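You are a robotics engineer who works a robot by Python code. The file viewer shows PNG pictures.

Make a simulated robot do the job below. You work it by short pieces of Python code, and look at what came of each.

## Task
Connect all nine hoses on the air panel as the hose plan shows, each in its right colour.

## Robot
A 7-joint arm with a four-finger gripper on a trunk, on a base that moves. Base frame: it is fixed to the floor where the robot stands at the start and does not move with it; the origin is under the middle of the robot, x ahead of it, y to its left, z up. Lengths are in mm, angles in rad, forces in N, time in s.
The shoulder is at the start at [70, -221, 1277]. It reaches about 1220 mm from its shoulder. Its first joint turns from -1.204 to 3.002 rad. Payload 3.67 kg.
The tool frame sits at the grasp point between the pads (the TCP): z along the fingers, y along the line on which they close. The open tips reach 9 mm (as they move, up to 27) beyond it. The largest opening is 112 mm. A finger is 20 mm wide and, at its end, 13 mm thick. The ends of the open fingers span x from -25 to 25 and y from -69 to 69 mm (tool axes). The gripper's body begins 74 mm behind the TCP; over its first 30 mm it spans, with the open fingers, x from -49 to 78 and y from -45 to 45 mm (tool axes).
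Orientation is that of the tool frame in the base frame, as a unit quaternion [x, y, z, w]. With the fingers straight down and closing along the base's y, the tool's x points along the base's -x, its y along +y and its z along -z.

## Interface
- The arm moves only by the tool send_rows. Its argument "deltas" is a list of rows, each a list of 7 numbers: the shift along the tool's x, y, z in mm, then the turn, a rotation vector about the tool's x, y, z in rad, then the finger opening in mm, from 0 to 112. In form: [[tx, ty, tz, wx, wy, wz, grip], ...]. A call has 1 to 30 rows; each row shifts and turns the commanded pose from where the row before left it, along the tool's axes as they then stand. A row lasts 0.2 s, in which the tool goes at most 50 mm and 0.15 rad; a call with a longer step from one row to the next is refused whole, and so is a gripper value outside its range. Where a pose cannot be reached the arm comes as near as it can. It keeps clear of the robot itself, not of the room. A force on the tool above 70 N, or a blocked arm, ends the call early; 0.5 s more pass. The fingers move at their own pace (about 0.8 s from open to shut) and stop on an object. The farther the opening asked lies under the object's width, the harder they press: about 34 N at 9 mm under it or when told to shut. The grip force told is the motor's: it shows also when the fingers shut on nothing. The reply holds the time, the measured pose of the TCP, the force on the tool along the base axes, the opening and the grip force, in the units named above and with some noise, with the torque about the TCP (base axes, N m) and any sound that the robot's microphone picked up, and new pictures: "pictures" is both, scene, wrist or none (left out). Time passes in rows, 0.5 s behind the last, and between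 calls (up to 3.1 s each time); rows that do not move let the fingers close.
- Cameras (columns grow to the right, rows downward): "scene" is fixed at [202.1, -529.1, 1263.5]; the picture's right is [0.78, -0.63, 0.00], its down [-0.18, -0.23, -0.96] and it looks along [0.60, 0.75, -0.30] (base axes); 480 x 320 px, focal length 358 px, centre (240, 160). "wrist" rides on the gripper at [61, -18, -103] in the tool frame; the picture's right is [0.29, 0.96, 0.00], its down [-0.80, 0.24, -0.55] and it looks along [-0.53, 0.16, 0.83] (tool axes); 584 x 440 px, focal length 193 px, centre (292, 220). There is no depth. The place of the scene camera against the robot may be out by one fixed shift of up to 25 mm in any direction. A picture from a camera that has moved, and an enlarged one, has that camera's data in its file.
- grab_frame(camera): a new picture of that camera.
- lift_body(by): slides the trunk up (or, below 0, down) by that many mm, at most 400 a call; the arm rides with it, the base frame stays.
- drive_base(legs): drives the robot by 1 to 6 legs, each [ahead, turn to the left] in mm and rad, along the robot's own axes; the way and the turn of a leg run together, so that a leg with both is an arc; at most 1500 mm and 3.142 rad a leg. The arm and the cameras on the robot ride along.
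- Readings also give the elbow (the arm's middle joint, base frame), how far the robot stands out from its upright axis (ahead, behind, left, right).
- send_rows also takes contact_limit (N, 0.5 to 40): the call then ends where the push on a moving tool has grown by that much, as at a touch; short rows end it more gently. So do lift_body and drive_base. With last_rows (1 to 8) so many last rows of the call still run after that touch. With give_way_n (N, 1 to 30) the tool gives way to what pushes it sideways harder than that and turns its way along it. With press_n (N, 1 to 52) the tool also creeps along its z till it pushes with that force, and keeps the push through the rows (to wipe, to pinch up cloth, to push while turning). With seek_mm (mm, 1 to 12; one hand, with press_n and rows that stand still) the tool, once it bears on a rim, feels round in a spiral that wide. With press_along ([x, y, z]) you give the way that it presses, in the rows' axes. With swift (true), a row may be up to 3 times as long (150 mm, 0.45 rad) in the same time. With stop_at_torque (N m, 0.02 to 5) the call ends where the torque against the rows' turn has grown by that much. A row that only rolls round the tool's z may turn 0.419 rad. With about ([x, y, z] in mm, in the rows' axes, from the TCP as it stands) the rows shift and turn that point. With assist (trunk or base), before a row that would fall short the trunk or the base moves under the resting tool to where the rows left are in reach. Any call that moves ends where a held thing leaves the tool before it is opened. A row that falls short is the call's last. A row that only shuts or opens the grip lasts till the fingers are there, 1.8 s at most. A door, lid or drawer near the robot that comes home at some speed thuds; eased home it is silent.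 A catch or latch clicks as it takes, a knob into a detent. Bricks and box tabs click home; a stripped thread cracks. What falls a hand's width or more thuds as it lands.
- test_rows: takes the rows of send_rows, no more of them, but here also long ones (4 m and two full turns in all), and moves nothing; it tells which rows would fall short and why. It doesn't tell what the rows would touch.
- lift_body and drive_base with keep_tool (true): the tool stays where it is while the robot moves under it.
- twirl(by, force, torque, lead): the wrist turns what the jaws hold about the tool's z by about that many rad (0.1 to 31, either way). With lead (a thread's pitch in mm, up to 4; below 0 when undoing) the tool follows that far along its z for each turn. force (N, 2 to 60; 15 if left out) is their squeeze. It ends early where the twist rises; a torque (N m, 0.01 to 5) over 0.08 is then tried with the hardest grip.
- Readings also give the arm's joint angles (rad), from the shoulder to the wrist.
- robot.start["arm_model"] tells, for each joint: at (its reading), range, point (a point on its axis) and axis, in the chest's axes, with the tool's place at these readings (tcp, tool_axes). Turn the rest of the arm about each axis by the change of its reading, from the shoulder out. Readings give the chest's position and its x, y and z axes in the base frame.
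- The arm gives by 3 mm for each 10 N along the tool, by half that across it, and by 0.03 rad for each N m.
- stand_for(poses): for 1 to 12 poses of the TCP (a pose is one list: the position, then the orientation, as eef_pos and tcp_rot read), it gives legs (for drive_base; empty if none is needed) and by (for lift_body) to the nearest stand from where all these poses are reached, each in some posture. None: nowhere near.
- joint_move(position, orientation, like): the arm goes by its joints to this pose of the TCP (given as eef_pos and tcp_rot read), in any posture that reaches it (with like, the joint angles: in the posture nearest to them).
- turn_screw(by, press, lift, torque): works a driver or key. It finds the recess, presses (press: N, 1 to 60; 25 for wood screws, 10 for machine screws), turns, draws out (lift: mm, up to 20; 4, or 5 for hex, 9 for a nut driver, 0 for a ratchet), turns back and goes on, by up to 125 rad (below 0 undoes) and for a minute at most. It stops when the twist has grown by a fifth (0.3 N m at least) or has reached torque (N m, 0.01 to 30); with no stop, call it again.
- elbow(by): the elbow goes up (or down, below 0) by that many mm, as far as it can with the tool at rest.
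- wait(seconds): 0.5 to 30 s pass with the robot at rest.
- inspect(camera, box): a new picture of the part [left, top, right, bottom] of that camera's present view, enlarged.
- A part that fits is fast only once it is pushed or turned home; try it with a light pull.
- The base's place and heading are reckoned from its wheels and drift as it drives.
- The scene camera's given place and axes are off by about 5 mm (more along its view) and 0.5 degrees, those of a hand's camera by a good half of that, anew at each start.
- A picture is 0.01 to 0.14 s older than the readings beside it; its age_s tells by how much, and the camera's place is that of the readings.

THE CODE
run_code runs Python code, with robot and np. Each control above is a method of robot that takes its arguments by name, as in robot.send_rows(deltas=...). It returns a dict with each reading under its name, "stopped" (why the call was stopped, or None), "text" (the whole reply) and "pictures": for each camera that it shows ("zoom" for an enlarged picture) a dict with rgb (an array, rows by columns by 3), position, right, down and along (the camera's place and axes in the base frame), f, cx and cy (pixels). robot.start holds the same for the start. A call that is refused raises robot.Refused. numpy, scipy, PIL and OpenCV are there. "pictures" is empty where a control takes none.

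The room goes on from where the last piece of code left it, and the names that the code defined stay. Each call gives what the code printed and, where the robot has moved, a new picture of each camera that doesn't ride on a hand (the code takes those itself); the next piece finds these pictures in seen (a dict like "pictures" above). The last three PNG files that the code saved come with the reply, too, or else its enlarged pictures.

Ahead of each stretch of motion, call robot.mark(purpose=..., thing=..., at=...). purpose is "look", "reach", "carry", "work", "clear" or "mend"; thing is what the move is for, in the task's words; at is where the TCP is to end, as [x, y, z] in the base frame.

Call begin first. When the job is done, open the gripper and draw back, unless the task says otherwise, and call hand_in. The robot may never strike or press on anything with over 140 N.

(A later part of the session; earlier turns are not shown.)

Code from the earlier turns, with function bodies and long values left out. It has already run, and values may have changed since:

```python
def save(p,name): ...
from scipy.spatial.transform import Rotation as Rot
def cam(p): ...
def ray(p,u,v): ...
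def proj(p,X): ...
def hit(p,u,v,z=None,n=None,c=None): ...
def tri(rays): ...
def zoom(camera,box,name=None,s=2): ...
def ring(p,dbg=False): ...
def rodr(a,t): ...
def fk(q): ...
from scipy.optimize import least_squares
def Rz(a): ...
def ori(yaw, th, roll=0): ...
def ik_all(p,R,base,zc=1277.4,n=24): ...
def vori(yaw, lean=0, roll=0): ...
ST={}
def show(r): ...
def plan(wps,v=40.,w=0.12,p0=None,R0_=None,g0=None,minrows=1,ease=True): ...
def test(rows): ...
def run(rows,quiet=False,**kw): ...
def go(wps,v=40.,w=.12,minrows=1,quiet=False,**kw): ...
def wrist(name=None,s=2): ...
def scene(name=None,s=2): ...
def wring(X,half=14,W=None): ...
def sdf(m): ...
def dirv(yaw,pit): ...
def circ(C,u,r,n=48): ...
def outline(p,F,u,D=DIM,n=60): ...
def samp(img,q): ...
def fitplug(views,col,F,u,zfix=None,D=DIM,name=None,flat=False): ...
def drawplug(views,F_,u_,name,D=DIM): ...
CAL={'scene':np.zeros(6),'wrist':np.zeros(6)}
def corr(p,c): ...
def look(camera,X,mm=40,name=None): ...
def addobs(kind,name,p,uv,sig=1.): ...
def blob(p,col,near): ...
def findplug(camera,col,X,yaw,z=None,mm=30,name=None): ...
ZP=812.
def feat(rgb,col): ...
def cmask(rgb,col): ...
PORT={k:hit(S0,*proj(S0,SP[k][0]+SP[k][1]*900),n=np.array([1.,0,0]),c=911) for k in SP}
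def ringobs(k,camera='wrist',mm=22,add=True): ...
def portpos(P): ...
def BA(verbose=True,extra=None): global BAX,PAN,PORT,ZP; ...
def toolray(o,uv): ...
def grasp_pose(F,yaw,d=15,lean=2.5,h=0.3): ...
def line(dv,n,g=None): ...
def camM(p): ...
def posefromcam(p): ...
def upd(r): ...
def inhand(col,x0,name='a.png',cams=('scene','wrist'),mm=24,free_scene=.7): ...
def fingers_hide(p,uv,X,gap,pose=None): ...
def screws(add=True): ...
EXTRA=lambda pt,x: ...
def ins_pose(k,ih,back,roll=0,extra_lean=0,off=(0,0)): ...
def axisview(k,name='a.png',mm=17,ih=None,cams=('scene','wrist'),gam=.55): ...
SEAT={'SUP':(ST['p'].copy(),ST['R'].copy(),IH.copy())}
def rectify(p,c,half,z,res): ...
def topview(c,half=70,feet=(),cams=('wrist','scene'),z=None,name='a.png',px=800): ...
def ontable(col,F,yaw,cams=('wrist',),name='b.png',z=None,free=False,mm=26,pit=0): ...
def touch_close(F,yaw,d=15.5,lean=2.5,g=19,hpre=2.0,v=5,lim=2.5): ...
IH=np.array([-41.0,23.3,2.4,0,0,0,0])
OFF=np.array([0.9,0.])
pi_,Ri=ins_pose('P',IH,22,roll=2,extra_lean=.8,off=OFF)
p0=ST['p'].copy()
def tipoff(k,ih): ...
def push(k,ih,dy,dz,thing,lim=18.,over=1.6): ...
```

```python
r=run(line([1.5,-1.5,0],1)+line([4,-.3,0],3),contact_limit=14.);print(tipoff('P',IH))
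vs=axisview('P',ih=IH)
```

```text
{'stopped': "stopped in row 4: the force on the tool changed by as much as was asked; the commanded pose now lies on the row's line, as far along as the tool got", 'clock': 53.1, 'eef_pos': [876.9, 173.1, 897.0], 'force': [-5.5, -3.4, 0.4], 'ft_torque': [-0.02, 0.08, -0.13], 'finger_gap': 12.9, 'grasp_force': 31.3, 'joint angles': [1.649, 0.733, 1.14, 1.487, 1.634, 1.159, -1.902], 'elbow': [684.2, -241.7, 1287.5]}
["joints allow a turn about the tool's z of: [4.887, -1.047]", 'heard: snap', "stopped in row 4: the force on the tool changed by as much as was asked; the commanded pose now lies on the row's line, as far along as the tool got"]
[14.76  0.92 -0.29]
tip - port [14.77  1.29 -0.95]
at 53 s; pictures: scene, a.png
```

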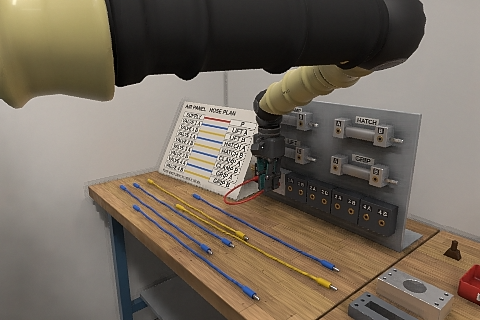

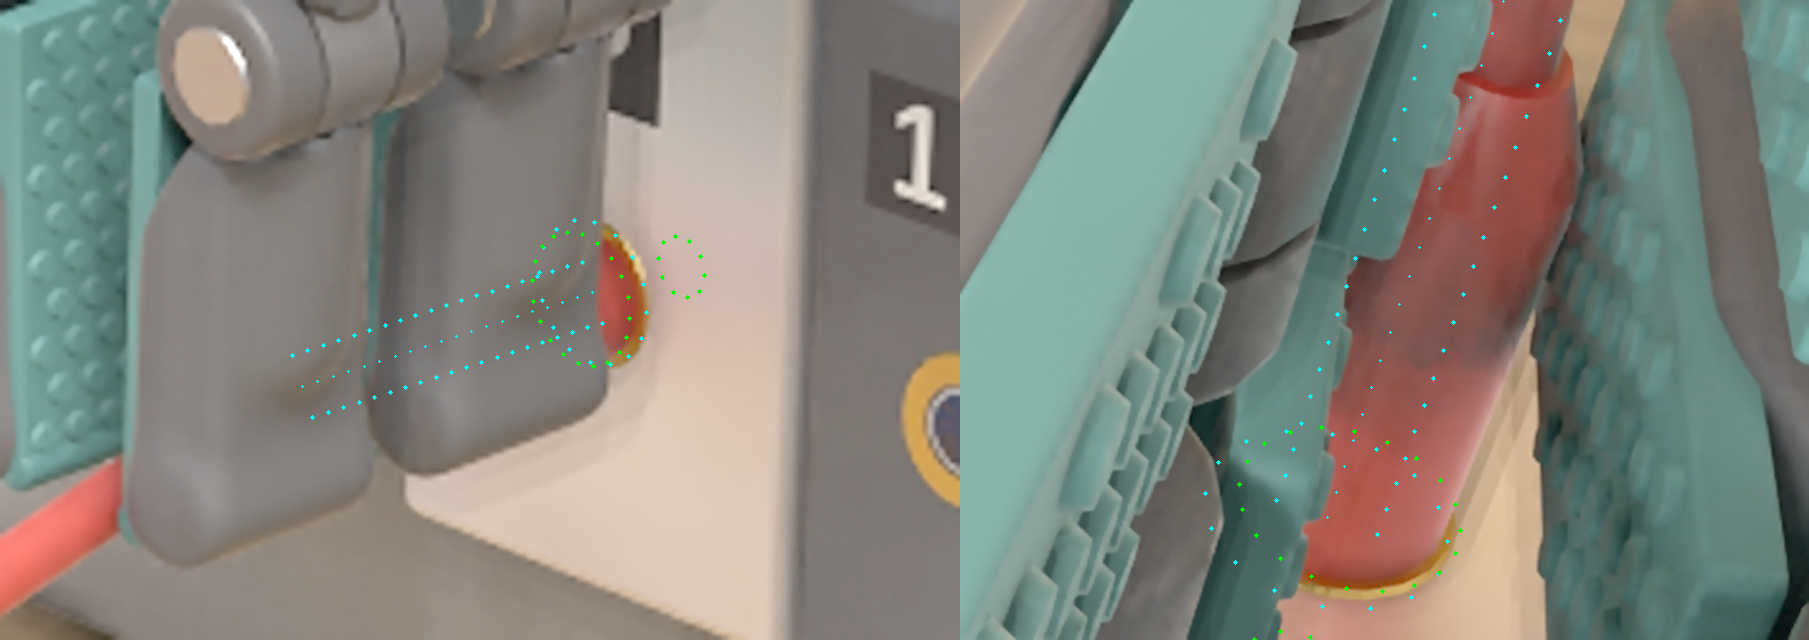

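```python
OFF=np.array([1.0,0.]);TAB=800.6
F,u,q,p=findplug('scene','blue',(763,400),91,name='b.png');yaw=np.degrees(np.arctan2(u[1],u[0]));print(F,yaw,q)
gp,gR=grasp_pose(F,yaw,d=15.5)
p0=ST['p'].copy()
wp=[(p0+[-6,0,24],None,26),([815,250,950],vori(35,3),28),([768,345,905],vori(yaw-5,2.5),28),(gp+[0,0,26],gR,28)]
rows=plan(wp,g0=24,v=38);test(rows)
for sw,q,E in ik_all(gp,gR,(-2,.8,.513),1270): print(sw,q,E.round())
```

```text
[761.78 399.66 807.  ] 90.84076877767491 0.5666666666666667
would fall short: row 14, 15, 16, 17 (row 14: joint 7 at its end (1 is at the shoulder); short by 10.0 mm and 0.07 rad; another posture of the arm reaches the last pose; with assist the robot looks for a place from which the rows are in reach)
-15 [ 1.97 -0.34 -0.13  1.4   0.53 -0.59 -1.25] [ 493.  219. 1426.]
0 [ 1.97 -0.18  0.07  1.4   0.07 -0.54 -0.94] [ 544.  162. 1436.]
15 [ 1.94 -0.02  0.28  1.4  -0.41 -0.57 -0.61] [ 591.  103. 1426.]
30 [ 1.88  0.13  0.49  1.4  -0.81 -0.67 -0.36] [ 631.   44. 1398.]
45 [ 1.79  0.27  0.71  1.4  -1.11 -0.81 -0.21] [ 661.  -11. 1353.]
60 [ 1.66  0.38  0.96  1.4  -1.36 -0.98 -0.14] [ 678.  -57. 1294.]
75 [ 1.5   0.45  1.23  1.4  -1.56 -1.15 -0.11] [ 683.  -92. 1226.]
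90 [ 1.33  0.48  1.51  1.4  -1.75 -1.32 -0.13] [ 673. -113. 1153.]
105 [ 1.15  0.47  1.8   1.4  -1.94 -1.49 -0.18] [ 651. -119. 1080.]
120 [ 0.98  0.41  2.08  1.4  -2.13 -1.65 -0.26] [ 617. -109. 1012.]
at 53 s; pictures: scene, b.png
```

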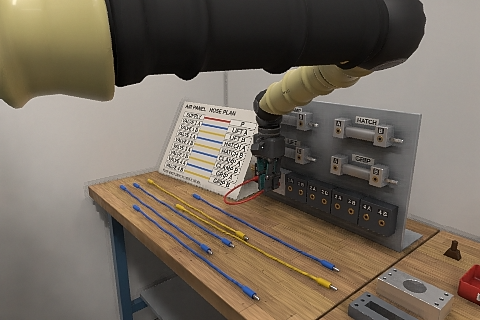

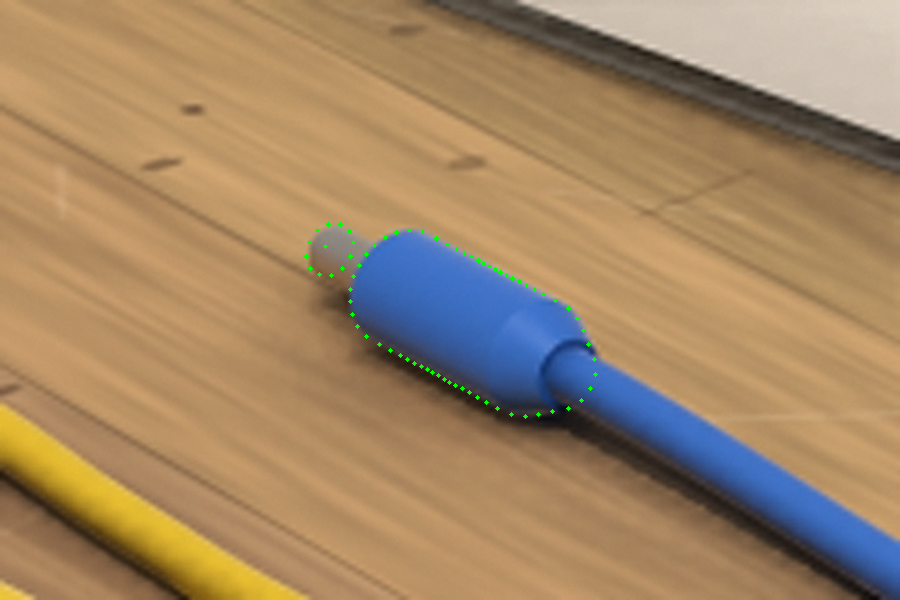

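```python
def ik1(p,R,sw,br,base=(-2,.8,.513),zc=1270.):
    Rb=Rz(base[2]);pc=Rb.T@(p-np.array([base[0],base[1],zc]));Rc=Rb.T@R
    S=np.array([69.8,-221.4,0.1]);W=pc-Rc[:,2]*221.5;d=W-S;D=np.linalg.norm(d)
    a=np.hypot(520,36.4);b=np.hypot(480,36.6)
    if D>a+b-5: return None
    u=d/D;up=np.array([0,0,1.])-u*u[2];up/=np.linalg.norm(up);rt=np.cross(u,up)
    l=(a*a-b*b+D*D)/(2*D);r=np.sqrt(a*a-l*l);E=S+u*l+r*(np.cos(np.radians(sw))*up+np.sin(np.radians(sw))*rt)
    def f(q):
        P,Rr,ps,_=fk(np.r_[q,0,0,0]);return np.r_[ps[5]-W,.3*(ps[3]-E)]
    q4=least_squares(f,[1.8,.5,.5,1.6]).x
    def g(q):
        P,Rr,ps,_=fk(np.r_[q4,q]);return np.r_[(Rr-Rc).ravel()]
    best=min((least_squares(g,[a5,br*.8,a7]) for a5 in(-1.5,1.5) for a7 in (-1.5,1.5)),key=lambda s:s.cost).x
    best=(best+np.pi)%(2*np.pi)-np.pi
    if np.sign(best[1])!=br: best=(np.array([best[0]+np.pi,-best[1],best[2]+np.pi])+np.pi)%(2*np.pi)-np.pi
    return np.r_[q4,best]
T={'H7L':(763,400,91),'H7R':(774,-139,-87),'H5L':(680,363,95),'H5R':(716,-175,-85),'H6R':(712,86,-89),'H6L':(715,530,97),'H4R':(662,80,-89),'H2R':(606,89,-90),'H1R':(580,-99,-89),'H1L':(574,442,92)}
for sw in (0,15,30):
    print('swivel',sw)
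    for k,(x,y,a) in T.items(): print('  ',k,ik1(*grasp_pose(np.array([x,y,0.]),a),sw,-1))
    for k in ('1A','4B','LA','HB'): print('  ',k,ik1(*ins_pose(k,IH,0),sw,-1))
```

```text
swivel 0
   H7L [ 1.97 -0.18  0.07  1.4   0.06 -0.54 -0.94]
   H7R [ 2.15  0.34 -0.21  1.89 -0.19 -0.24  1.82]
   H5L [ 2.06 -0.2   0.11  1.65  0.09 -0.37 -1.01]
   H5R [ 2.19  0.38 -0.26  2.04 -0.38 -0.12  1.93]
   H6R [ 2.11  0.01 -0.01  1.86 -0.15 -0.27  2.19]
   H6L [ 1.89 -0.33  0.11  1.18  0.05 -0.67 -0.88]
   H4R [ 2.13 -0.01  0.01  1.97 -0.21 -0.19  2.29]
   H2R [ 2.15 -0.07  0.05  2.07 -0.33 -0.11  2.5 ]
   H1R [ 2.18  0.21 -0.14  2.29 -2.8  -0.13 -1.67]
   H1L [ 2.1  -0.37  0.21  1.69  0.08 -0.34 -0.75]
   1A [ 2.11  0.11 -0.07  1.53 -0.03 -0.53  0.4 ]
   4B [ 2.23  0.42 -0.31  1.69  0.   -0.43 -0.01]
   LA [ 2.21  0.03 -0.02  1.47 -0.03 -0.7   0.49]
   HB [ 2.51  0.3  -0.38  1.73 -0.   -0.68  0.03]
swivel 15
   H7L [ 1.94 -0.02  0.28  1.4  -0.41 -0.57 -0.61]
   H7R [ 2.18  0.54 -0.06  1.89 -0.95 -0.36  2.46]
   H5L [ 2.02 -0.02  0.29  1.65 -0.54 -0.42 -0.5 ]
   H5R [ 2.24  0.59 -0.13  2.04 -1.27 -0.3   2.7 ]
   H6R [ 2.09  0.22  0.16  1.86 -0.87 -0.38  2.79]
   H6L [ 1.86 -0.19  0.32  1.18 -0.35 -0.7  -0.64]
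   H4R [ 2.12  0.2   0.17  1.97 -1.05 -0.33  3.02]
   H2R [ 2.13  0.15  0.19  2.07 -1.27 -0.29 -2.96]
   H1R [ 2.2   0.44 -0.02  2.29 -2.03 -0.31 -2.55]
   H1L [ 2.04 -0.19  0.37  1.69 -0.6  -0.39 -0.2 ]
   1A [ 2.1   0.29  0.13  1.53 -0.51 -0.58  0.75]
   4B [ 2.27  0.61 -0.15  1.69 -0.56 -0.49  0.43]
   LA [ 2.19  0.19  0.18  1.47 -0.42 -0.74  0.76]
   HB [ 2.57  0.48 -0.22  1.73 -0.4  -0.72  0.34]
swivel 30
   H7L [ 1.88  0.13  0.49  1.4  -0.81 -0.67 -0.37]
   H7R [ 2.18  0.74  0.1   1.89 -1.29 -0.56  2.67]
   H5L [ 1.95  0.15  0.48  1.65 -0.99 -0.56 -0.2 ]
   H5R [ 2.26  0.8   0.01  2.04 -1.49 -0.53  2.81]
   H6R [ 2.04  0.41  0.34  1.86 -1.22 -0.57  3.03]
   H6L [ 1.81 -0.06  0.54  1.18 -0.71 -0.77 -0.45]
   H4R [ 2.06  0.4   0.34  1.97 -1.36 -0.54 -3.07]
   H2R [ 2.07  0.35  0.36  2.07 -1.49 -0.52 -2.85]
   H1R [ 2.19  0.67  0.11  2.29 -1.9  -0.54 -2.78]
   H1L [ 1.96 -0.02  0.55  1.69 -1.04 -0.54  0.11]
   1A [ 2.06  0.45  0.34  1.53 -0.88 -0.7   0.99]
   4B [ 2.29  0.79  0.03  1.69 -0.96 -0.63  0.7 ]
   LA [ 2.14  0.35  0.4   1.47 -0.76 -0.84  0.97]
   HB [ 2.6   0.67 -0.06  1.73 -0.74 -0.84  0.59]
at 53 s; pictures: none, as the robot has not moved
```

```python
def toworld(X,base=(-2,.8,.513),zc=1270.): return Rz(base[2])@X+np.array([base[0],base[1],zc])
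pa,Ra=np.array([770,200,985.]),vori(20,3);pb,Rb=np.array([745,320,960.]),vori(75,2.5)
qa=ik1(pa,Ra,58,1);qb=ik1(pb,Rb,10,-1);print(qa,qb)
for t in np.linspace(0,1,11):
    P,R,ps,_=fk(qa+(qb-qa)*t);print(round(t,1),toworld(P+R[:,2]*27).round(),toworld(P+R@np.array([85,-20,-110])).round(),toworld(ps[5]).round(),toworld(ps[3]).round())
```

```text
[ 2.    0.66  0.83  1.76  1.8   1.05 -2.04] [ 2.2  -0.02  0.23  1.61 -0.27 -0.59 -0.43]
0.0 [771. 201. 958.] [ 692.  150. 1091.] [ 759.  196. 1206.] [ 661. -221. 1426.]
0.1 [816. 241. 957.] [ 711.  180. 1065.] [ 753.  214. 1196.] [ 659. -189. 1441.]
0.2 [846. 287. 966.] [ 729.  210. 1048.] [ 748.  231. 1187.] [ 655. -158. 1455.]
0.3 [859. 335. 978.] [ 742.  239. 1038.] [ 744.  245. 1179.] [ 648. -127. 1469.]
0.4 [853. 380. 988.] [ 747.  264. 1032.] [ 741.  257. 1173.] [ 639.  -96. 1483.]
0.5 [832. 414. 990.] [ 745.  282. 1028.] [ 739.  268. 1169.] [ 628.  -66. 1496.]
0.6 [802. 433. 983.] [ 739.  290. 1025.] [ 738.  278. 1166.] [ 615.  -37. 1509.]
0.7 [771. 433. 968.] [ 733.  286. 1025.] [ 738.  287. 1166.] [ 600.   -8. 1520.]
0.8 [747. 412. 950.] [ 730.  272. 1029.] [ 739.  295. 1169.] [ 582.   20. 1531.]
0.9 [738. 373. 935.] [ 733.  251. 1042.] [ 741.  303. 1174.] [ 563.   47. 1541.]
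1.0 [745. 321. 933.] [ 741.  228. 1066.] [ 743.  311. 1181.] [ 543.   73. 1549.]
at 53 s; pictures: none, as the robot has not moved
```

```python
def release(thing,to,g=24):
    robot.mark(purpose='clear',thing=thing,at=[round(float(v)) for v in to])
    fx=ST['r']['force'];back=np.clip(np.array([fx[0]*.3,fx[1]*.2,0]),-6,6)
    return line(back,1,g=16)+line([0,0,0],1,g=g),ST['p']+0
p0=ST['p'].copy();pa=np.array([730,190,1020.])
rows,_=release('red hose',pa)
rows+=plan([(p0+[-6,0,24],None,26),(pa,vori(15,3),28)],g0=24,v=40)
r=run(rows)
robot.mark(purpose='reach',thing='blue hose',at=gp.round().tolist())
pb,Rb=np.array([730,335,985.]),vori(80,2.5);qb=ik1(pb,Rb,8,-1);print(qb)
r=upd(robot.joint_move(position=pb.tolist(),orientation=Rot.from_matrix(Rb).as_quat().tolist(),like=qb.tolist()));show(r)
r=go([(gp+[0,0,24],gR,26)],v=35)
wrist('c.png')
F,yaw=ontable('blue',F,yaw)
topview(F[:2]+[0,-35],75,feet=[(*grasp_pose(F,yaw),19)])
```

```text
{'stopped': None, 'clock': 55.6, 'eef_pos': [731.1, 189.3, 1019.3], 'force': [-0.9, -0.2, 0.9], 'ft_torque': [-0.04, 0.02, -0.03], 'finger_gap': 27.8, 'grasp_force': 0.1, 'joint angles': [1.843, 0.791, 1.159, 1.883, 1.625, 1.292, -1.855], 'elbow': [668.0, -276.6, 1363.2]}
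["joints allow a turn about the tool's z of: [4.887, -1.047]"]
[ 2.25 -0.06  0.23  1.62 -0.2  -0.61 -0.54]
{'stopped': None, 'clock': 59.6, 'eef_pos': [729.9, 334.6, 984.1], 'force': [-0.4, -0.4, -0.3], 'ft_torque': [-0.02, 0.04, 0.0], 'finger_gap': 27.8, 'grasp_force': 0.1, 'joint angles': [2.248, -0.065, 0.229, 1.62, -0.187, -0.611, -0.546], 'elbow': [519.6, 82.4, 1570.0]}
{'stopped': None, 'clock': 61.3, 'eef_pos': [762.4, 354.2, 850.1], 'force': [-0.5, -0.7, -0.3], 'ft_torque': [0.03, -0.01, 0.0], 'finger_gap': 26.0, 'grasp_force': 0.0, 'joint angles': [1.993, -0.068, 0.222, 1.429, -0.279, -0.56, -0.686], 'elbow': [573.8, 116.3, 1451.2]}
["joints allow a turn about the tool's z of: [4.363, -2.793]"]
pos err [ 1.05 -1.09 -1.69] rot err [-0.23 -0.3  -0.17]
plug [763.99 402.12 807.  ] yaw 91.8 pitch 0.0 q 0.94 [65] tool [-43.4   -0.85  44.84]
at 61 s; pictures: scene, c.png, b.png, a.png
```

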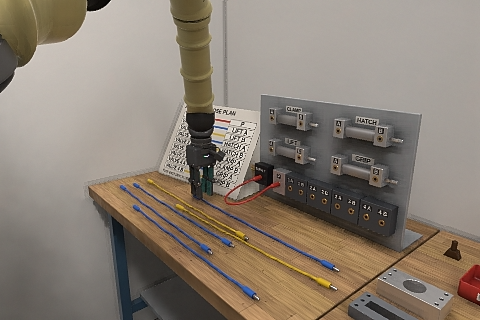

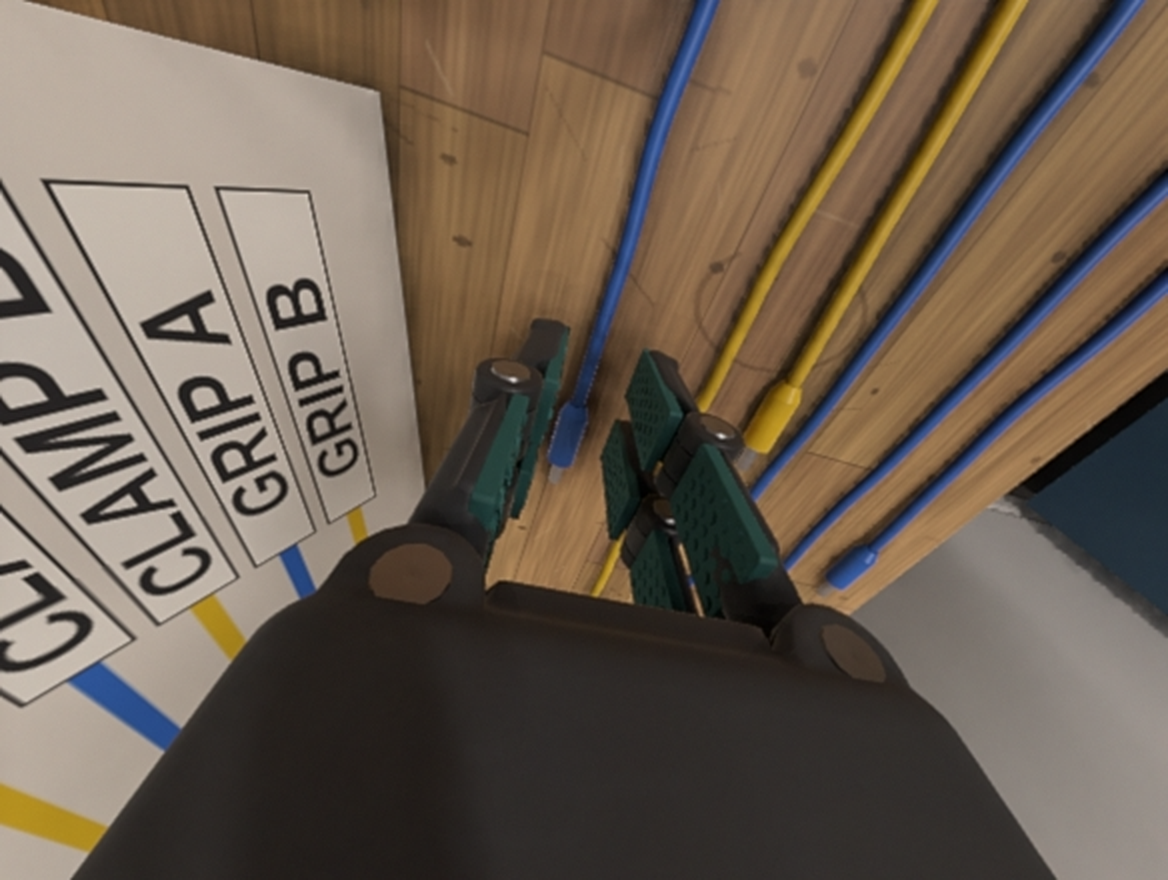

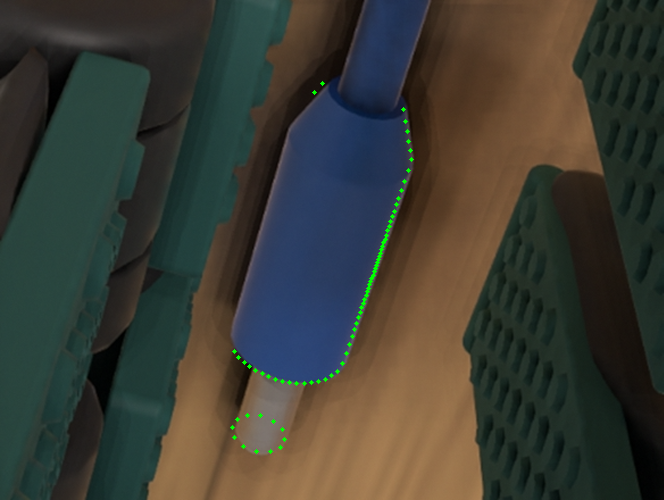

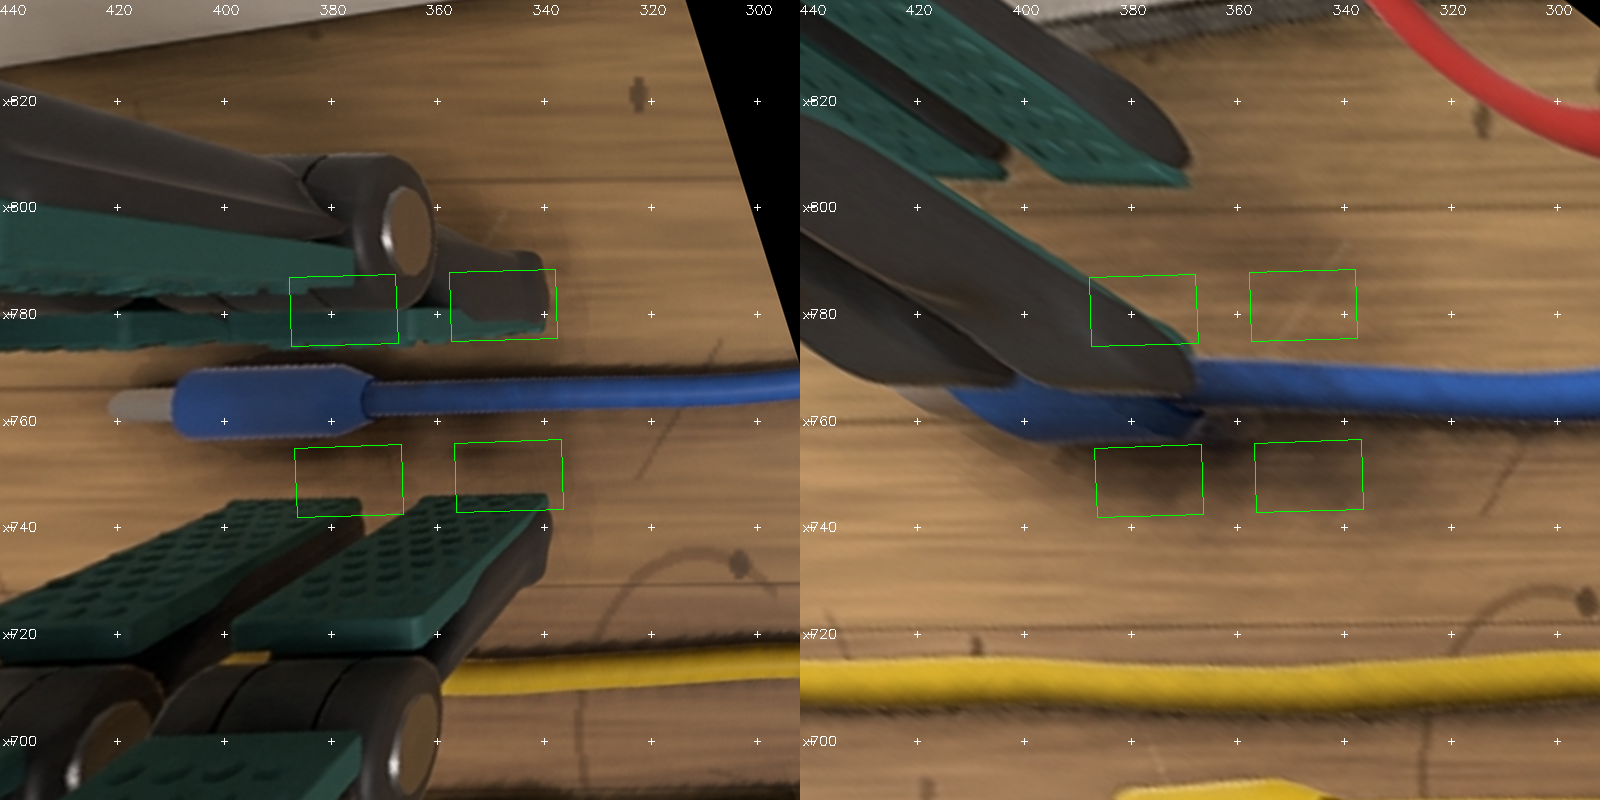

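```python
def toolfix(F): return F+ST['R'][:,1]*0.8
r=touch_close(toolfix(F),yaw,d=15.5,g=20)
IH=inhand('blue',[-40.5,23.4,2.5],cams=('wrist',))
```

```text
{'stopped': None, 'clock': 65.0, 'eef_pos': [762.3, 360.1, 827.9], 'force': [0.3, -1.2, 1.2], 'ft_torque': [-0.04, -0.01, -0.01], 'finger_gap': 12.7, 'grasp_force': 33.9, 'joint angles': [1.951, -0.07, 0.227, 1.395, -0.286, -0.557, -0.703], 'elbow': [579.2, 119.8, 1428.0]}
["joints allow a turn about the tool's z of: [4.363, -2.793]", 'a touch in row 10; it went on from row 11']
vs plan [-2.73  1.68  1.28]
in hand x,z,pitch,y,yaw,shift [-40.09  23.93   0.41  -1.01   0.05   0.     0.  ] q 0.69 [52] world pitch 2.1
at 65 s; pictures: scene, a.png
```

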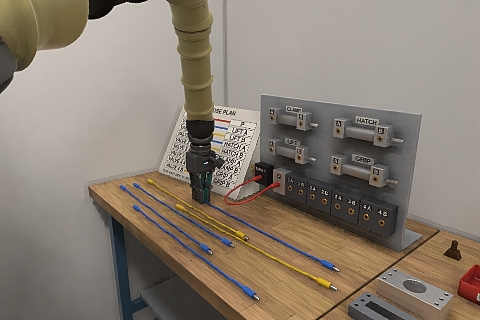

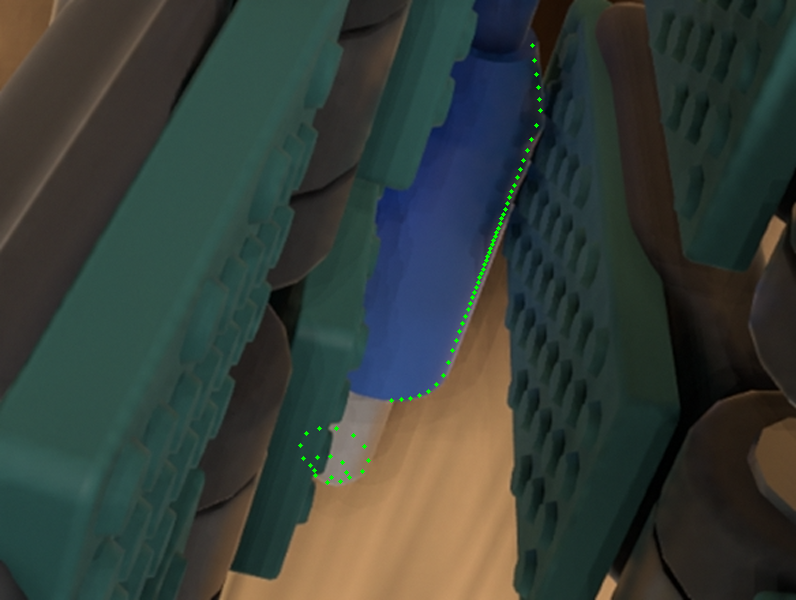

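```python
IH=np.array([-40.4,23.4,2.5,0,0,0,0])
pi_,Ri=ins_pose('1A',IH,22,roll=-4,extra_lean=.8,off=OFF)
robot.mark(purpose='carry',thing='blue hose',at=(pi_+[22,0,0]).round().tolist())
p0=ST['p'].copy()
wp=[(p0+[-4,0,28],None,2),([705,315,930],vori(70,3),2),([705,200,985],vori(35,3),2),([785,130,945],vori(5,3,-3),2),(pi_+[-16,0,3],Ri,2),(pi_,Ri,2)]
r=go(wp,v=34)
scene('b.png')
vs=axisview('1A',ih=IH);print(tipoff('1A',IH))
```

```text
{'stopped': None, 'clock': 69.1, 'eef_pos': [860.9, 126.6, 892.8], 'force': [0.3, -0.2, -0.2], 'ft_torque': [-0.02, -0.01, 0.02], 'finger_gap': 12.7, 'grasp_force': 34.1, 'joint angles': [2.084, -0.075, -0.211, 1.569, 0.267, -0.524, 0.218], 'elbow': [564.2, 96.0, 1501.2]}
["joints allow a turn about the tool's z of: [3.316, -4.189]"]
pos err [ 4.8  -1.3  -3.52] rot err [-0.14  0.03  0.44]
tip - port [-2.21  0.02 -3.55]
[-2.12 -0.08 -3.39]
at 69 s; pictures: scene, b.png, a.png
```

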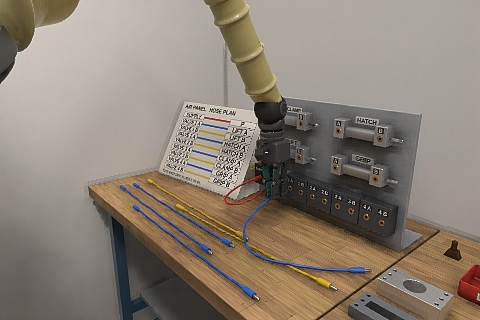

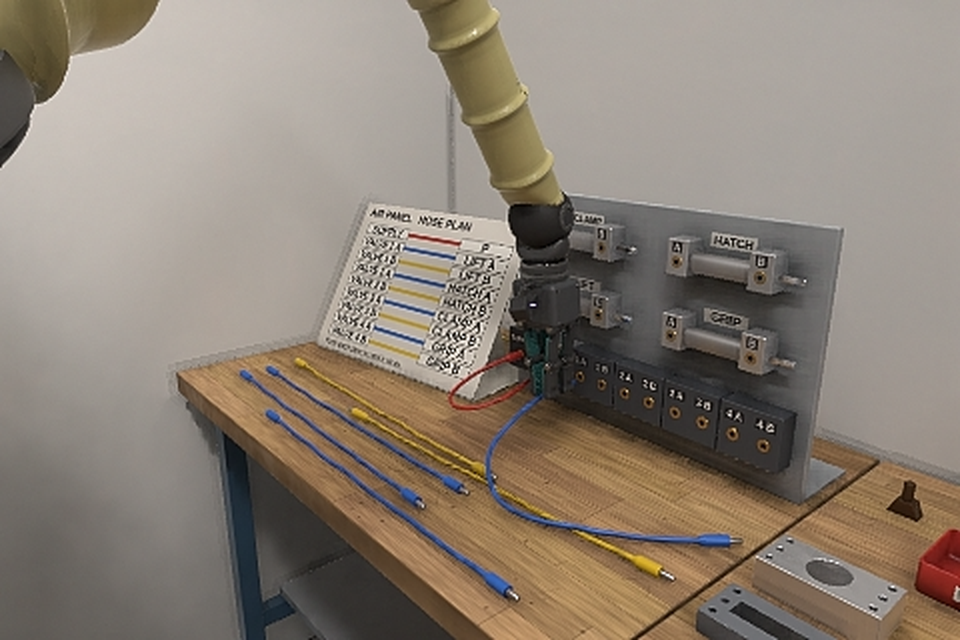

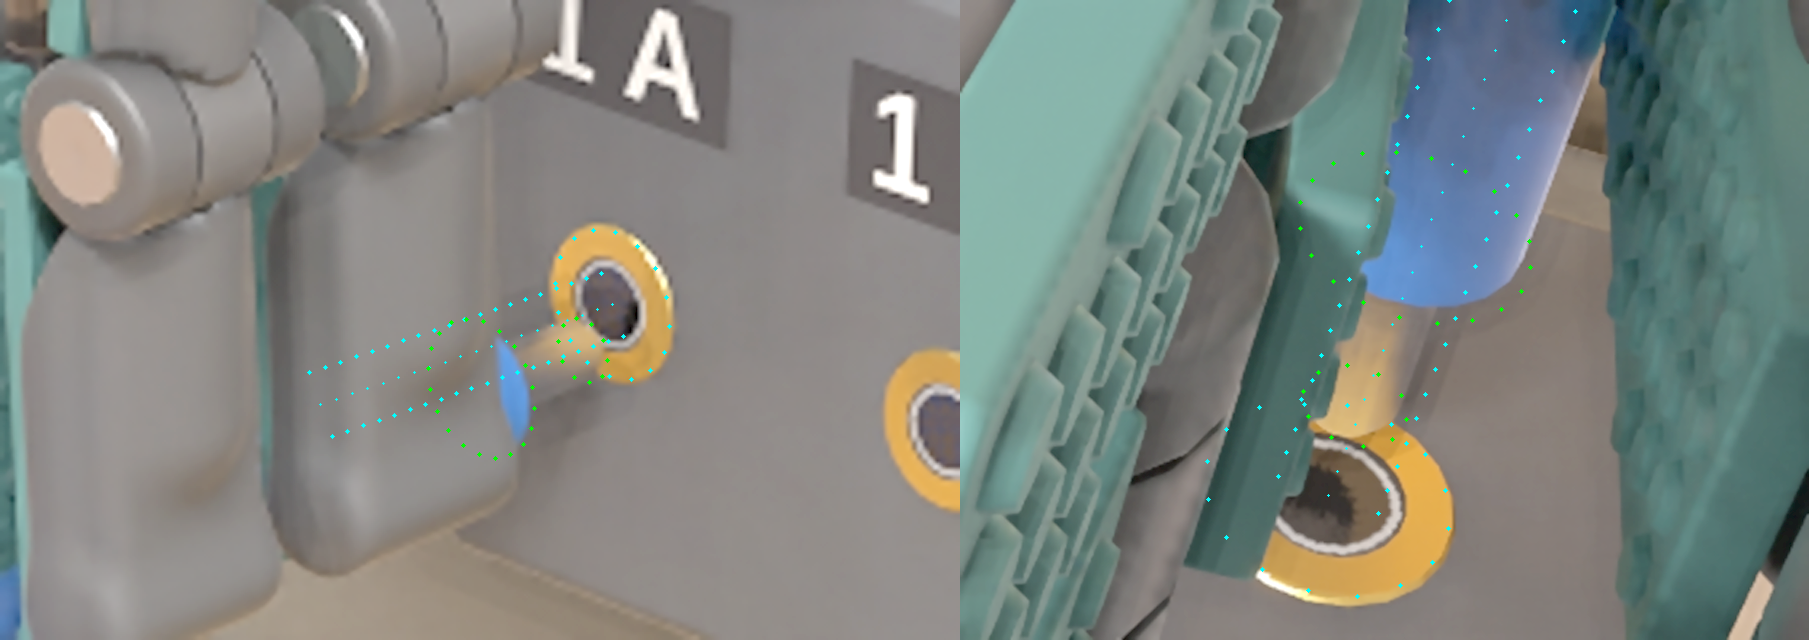

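```python
r=run(line([-.5,1.5,2.8],2));vs=axisview('1A',ih=IH);print(tipoff('1A',IH))
```

```text
{'stopped': None, 'clock': 70.0, 'eef_pos': [857.3, 128.0, 896.2], 'force': [0.6, 0.1, 0.1], 'ft_torque': [0.01, 0.03, 0.01], 'finger_gap': 12.7, 'grasp_force': 34.2, 'joint angles': [2.091, -0.079, -0.211, 1.576, 0.267, -0.524, 0.22], 'elbow': [561.6, 94.2, 1502.7]}
["joints allow a turn about the tool's z of: [3.316, -4.189]"]
tip - port [-4.43  2.46 -1.11]
[-5.03  1.93 -0.47]
at 70 s; pictures: scene, a.png
```

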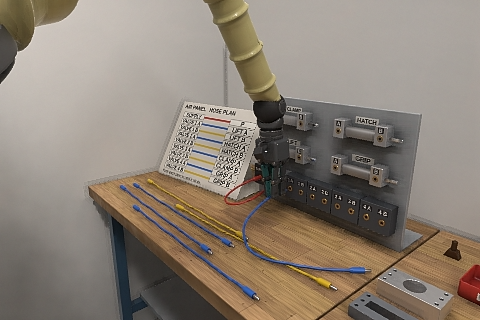

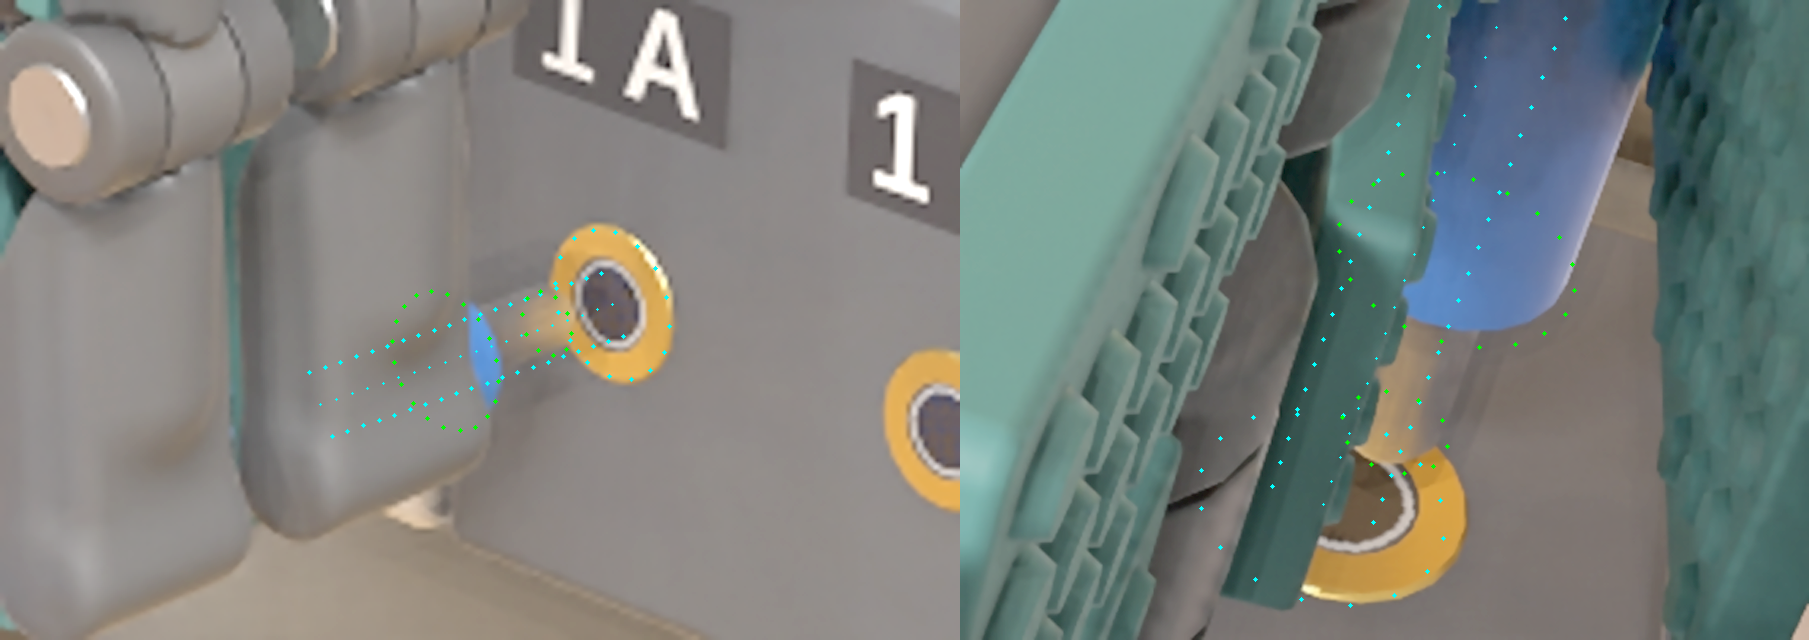

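```python
def push(k,ih,dy,dz,thing,lim=26.,over=6.):
    t=tipoff(k,ih);L=15.2-t[0]+over;a=max(-t[0]-3,1.5);n=dirv(PAN[3]/1000,0)
    robot.mark(purpose='work',thing=thing,at=(ST['p']+n*(L-over)).round().tolist())
    rows=line(n*a+[0,dy,dz],2)+line(n*(L-a),int(np.ceil((L-a)/2.5)))
    r=run(rows,contact_limit=lim);print('tip-port',tipoff(k,ih));SEAT[k]=(tipoff(k,ih),r['force'],ih.copy());return r
r=push('1A',IH,-.7,-.3,'blue hose')
vs=axisview('1A',ih=IH)
Ss=corr(scene(),CAL['scene']);Xg=hit(Ss,728/2,541/2,ZP);print(Xg)
F,u,q,p=findplug('scene','blue',Xg,-45,name='b.png');yaw=np.degrees(np.arctan2(u[1],u[0]));print(F,yaw,q)
```

```text
{'stopped': None, 'clock': 72.6, 'eef_pos': [878.7, 127.2, 896.4], 'force': [-12.0, 0.1, -1.5], 'ft_torque': [0.01, 0.26, -0.06], 'finger_gap': 12.7, 'grasp_force': 33.7, 'joint angles': [2.065, -0.063, -0.222, 1.506, 0.258, -0.578, 0.22], 'elbow': [569.2, 87.1, 1493.4]}
["joints allow a turn about the tool's z of: [3.316, -4.189]", 'heard: snap']
tip-port [16.44  0.93 -0.36]
tip - port [17.39  1.56 -0.39]
[ 818.3  -187.45  807.  ]
[ 799.54 -197.9   807.  ] -5.089449936604606 0.8833333333333333
at 74 s; pictures: scene, a.png, b.png
```

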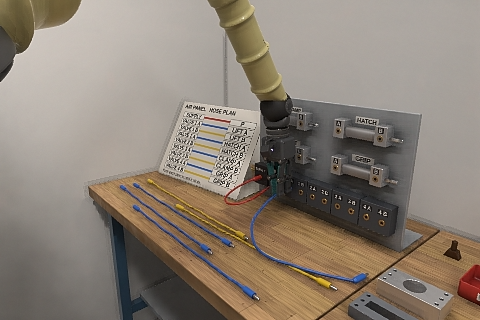

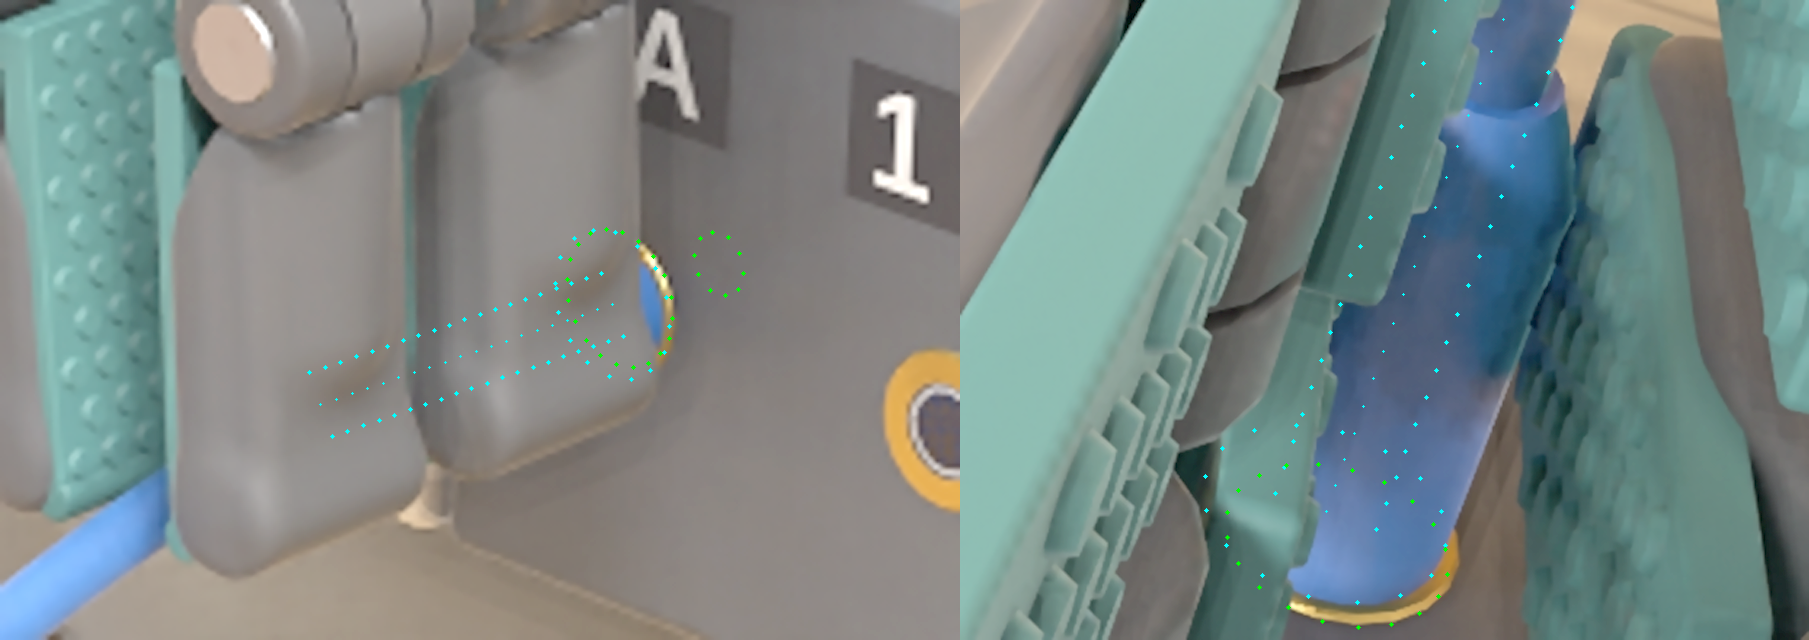

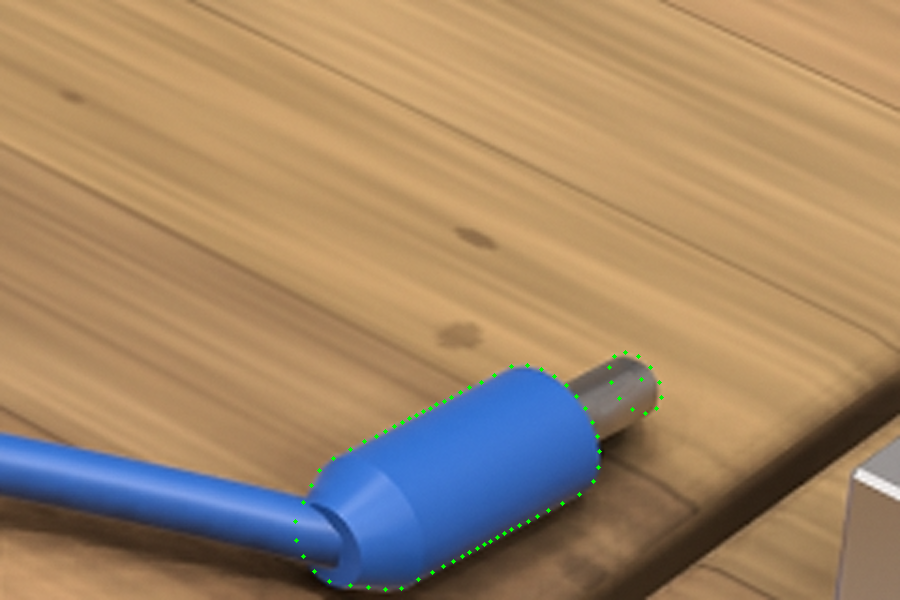

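```python
p0=ST['p'].copy()
gp,gR=grasp_pose(F,-25,d=15.5)
rows,_=release('blue hose',p0+[-10,0,25]);r=run(rows,quiet=True)
robot.mark(purpose='reach',thing='blue hose',at=gp.round().tolist())
r=go([(p0+[-6,0,24],None,26),([825,85,945],vori(-5,3),30),([770,-120,915],gR,40),(gp+[0,0,42],gR,40)],v=40)
wrist('c.png')
F,yaw=ontable('blue',F,yaw)
topview(F[:2]+[-25,10],75,feet=[(*grasp_pose(F,yaw),19),(gp,gR,40)])
```

```text
{'stopped': None, 'clock': 77.3, 'eef_pos': [759.3, -181.3, 871.8], 'force': [-0.5, 0.3, 0.6], 'ft_torque': [-0.02, 0.01, -0.02], 'finger_gap': 39.2, 'grasp_force': 0.1, 'joint angles': [2.253, 0.37, -0.375, 1.979, 0.3, -0.192, 0.14], 'elbow': [609.8, -143.1, 1552.7]}
["joints allow a turn about the tool's z of: [3.665, -4.538]"]
pos err [-1.94 -0.6   1.86] rot err [ 0.17 -0.02 -0.27]
plug [ 799.18 -198.07  807.  ] yaw -5.2 pitch 0.0 q 0.98 [111] tool [-40.06   1.08  66.4 ]
at 77 s; pictures: scene, c.png, b.png, a.png
```

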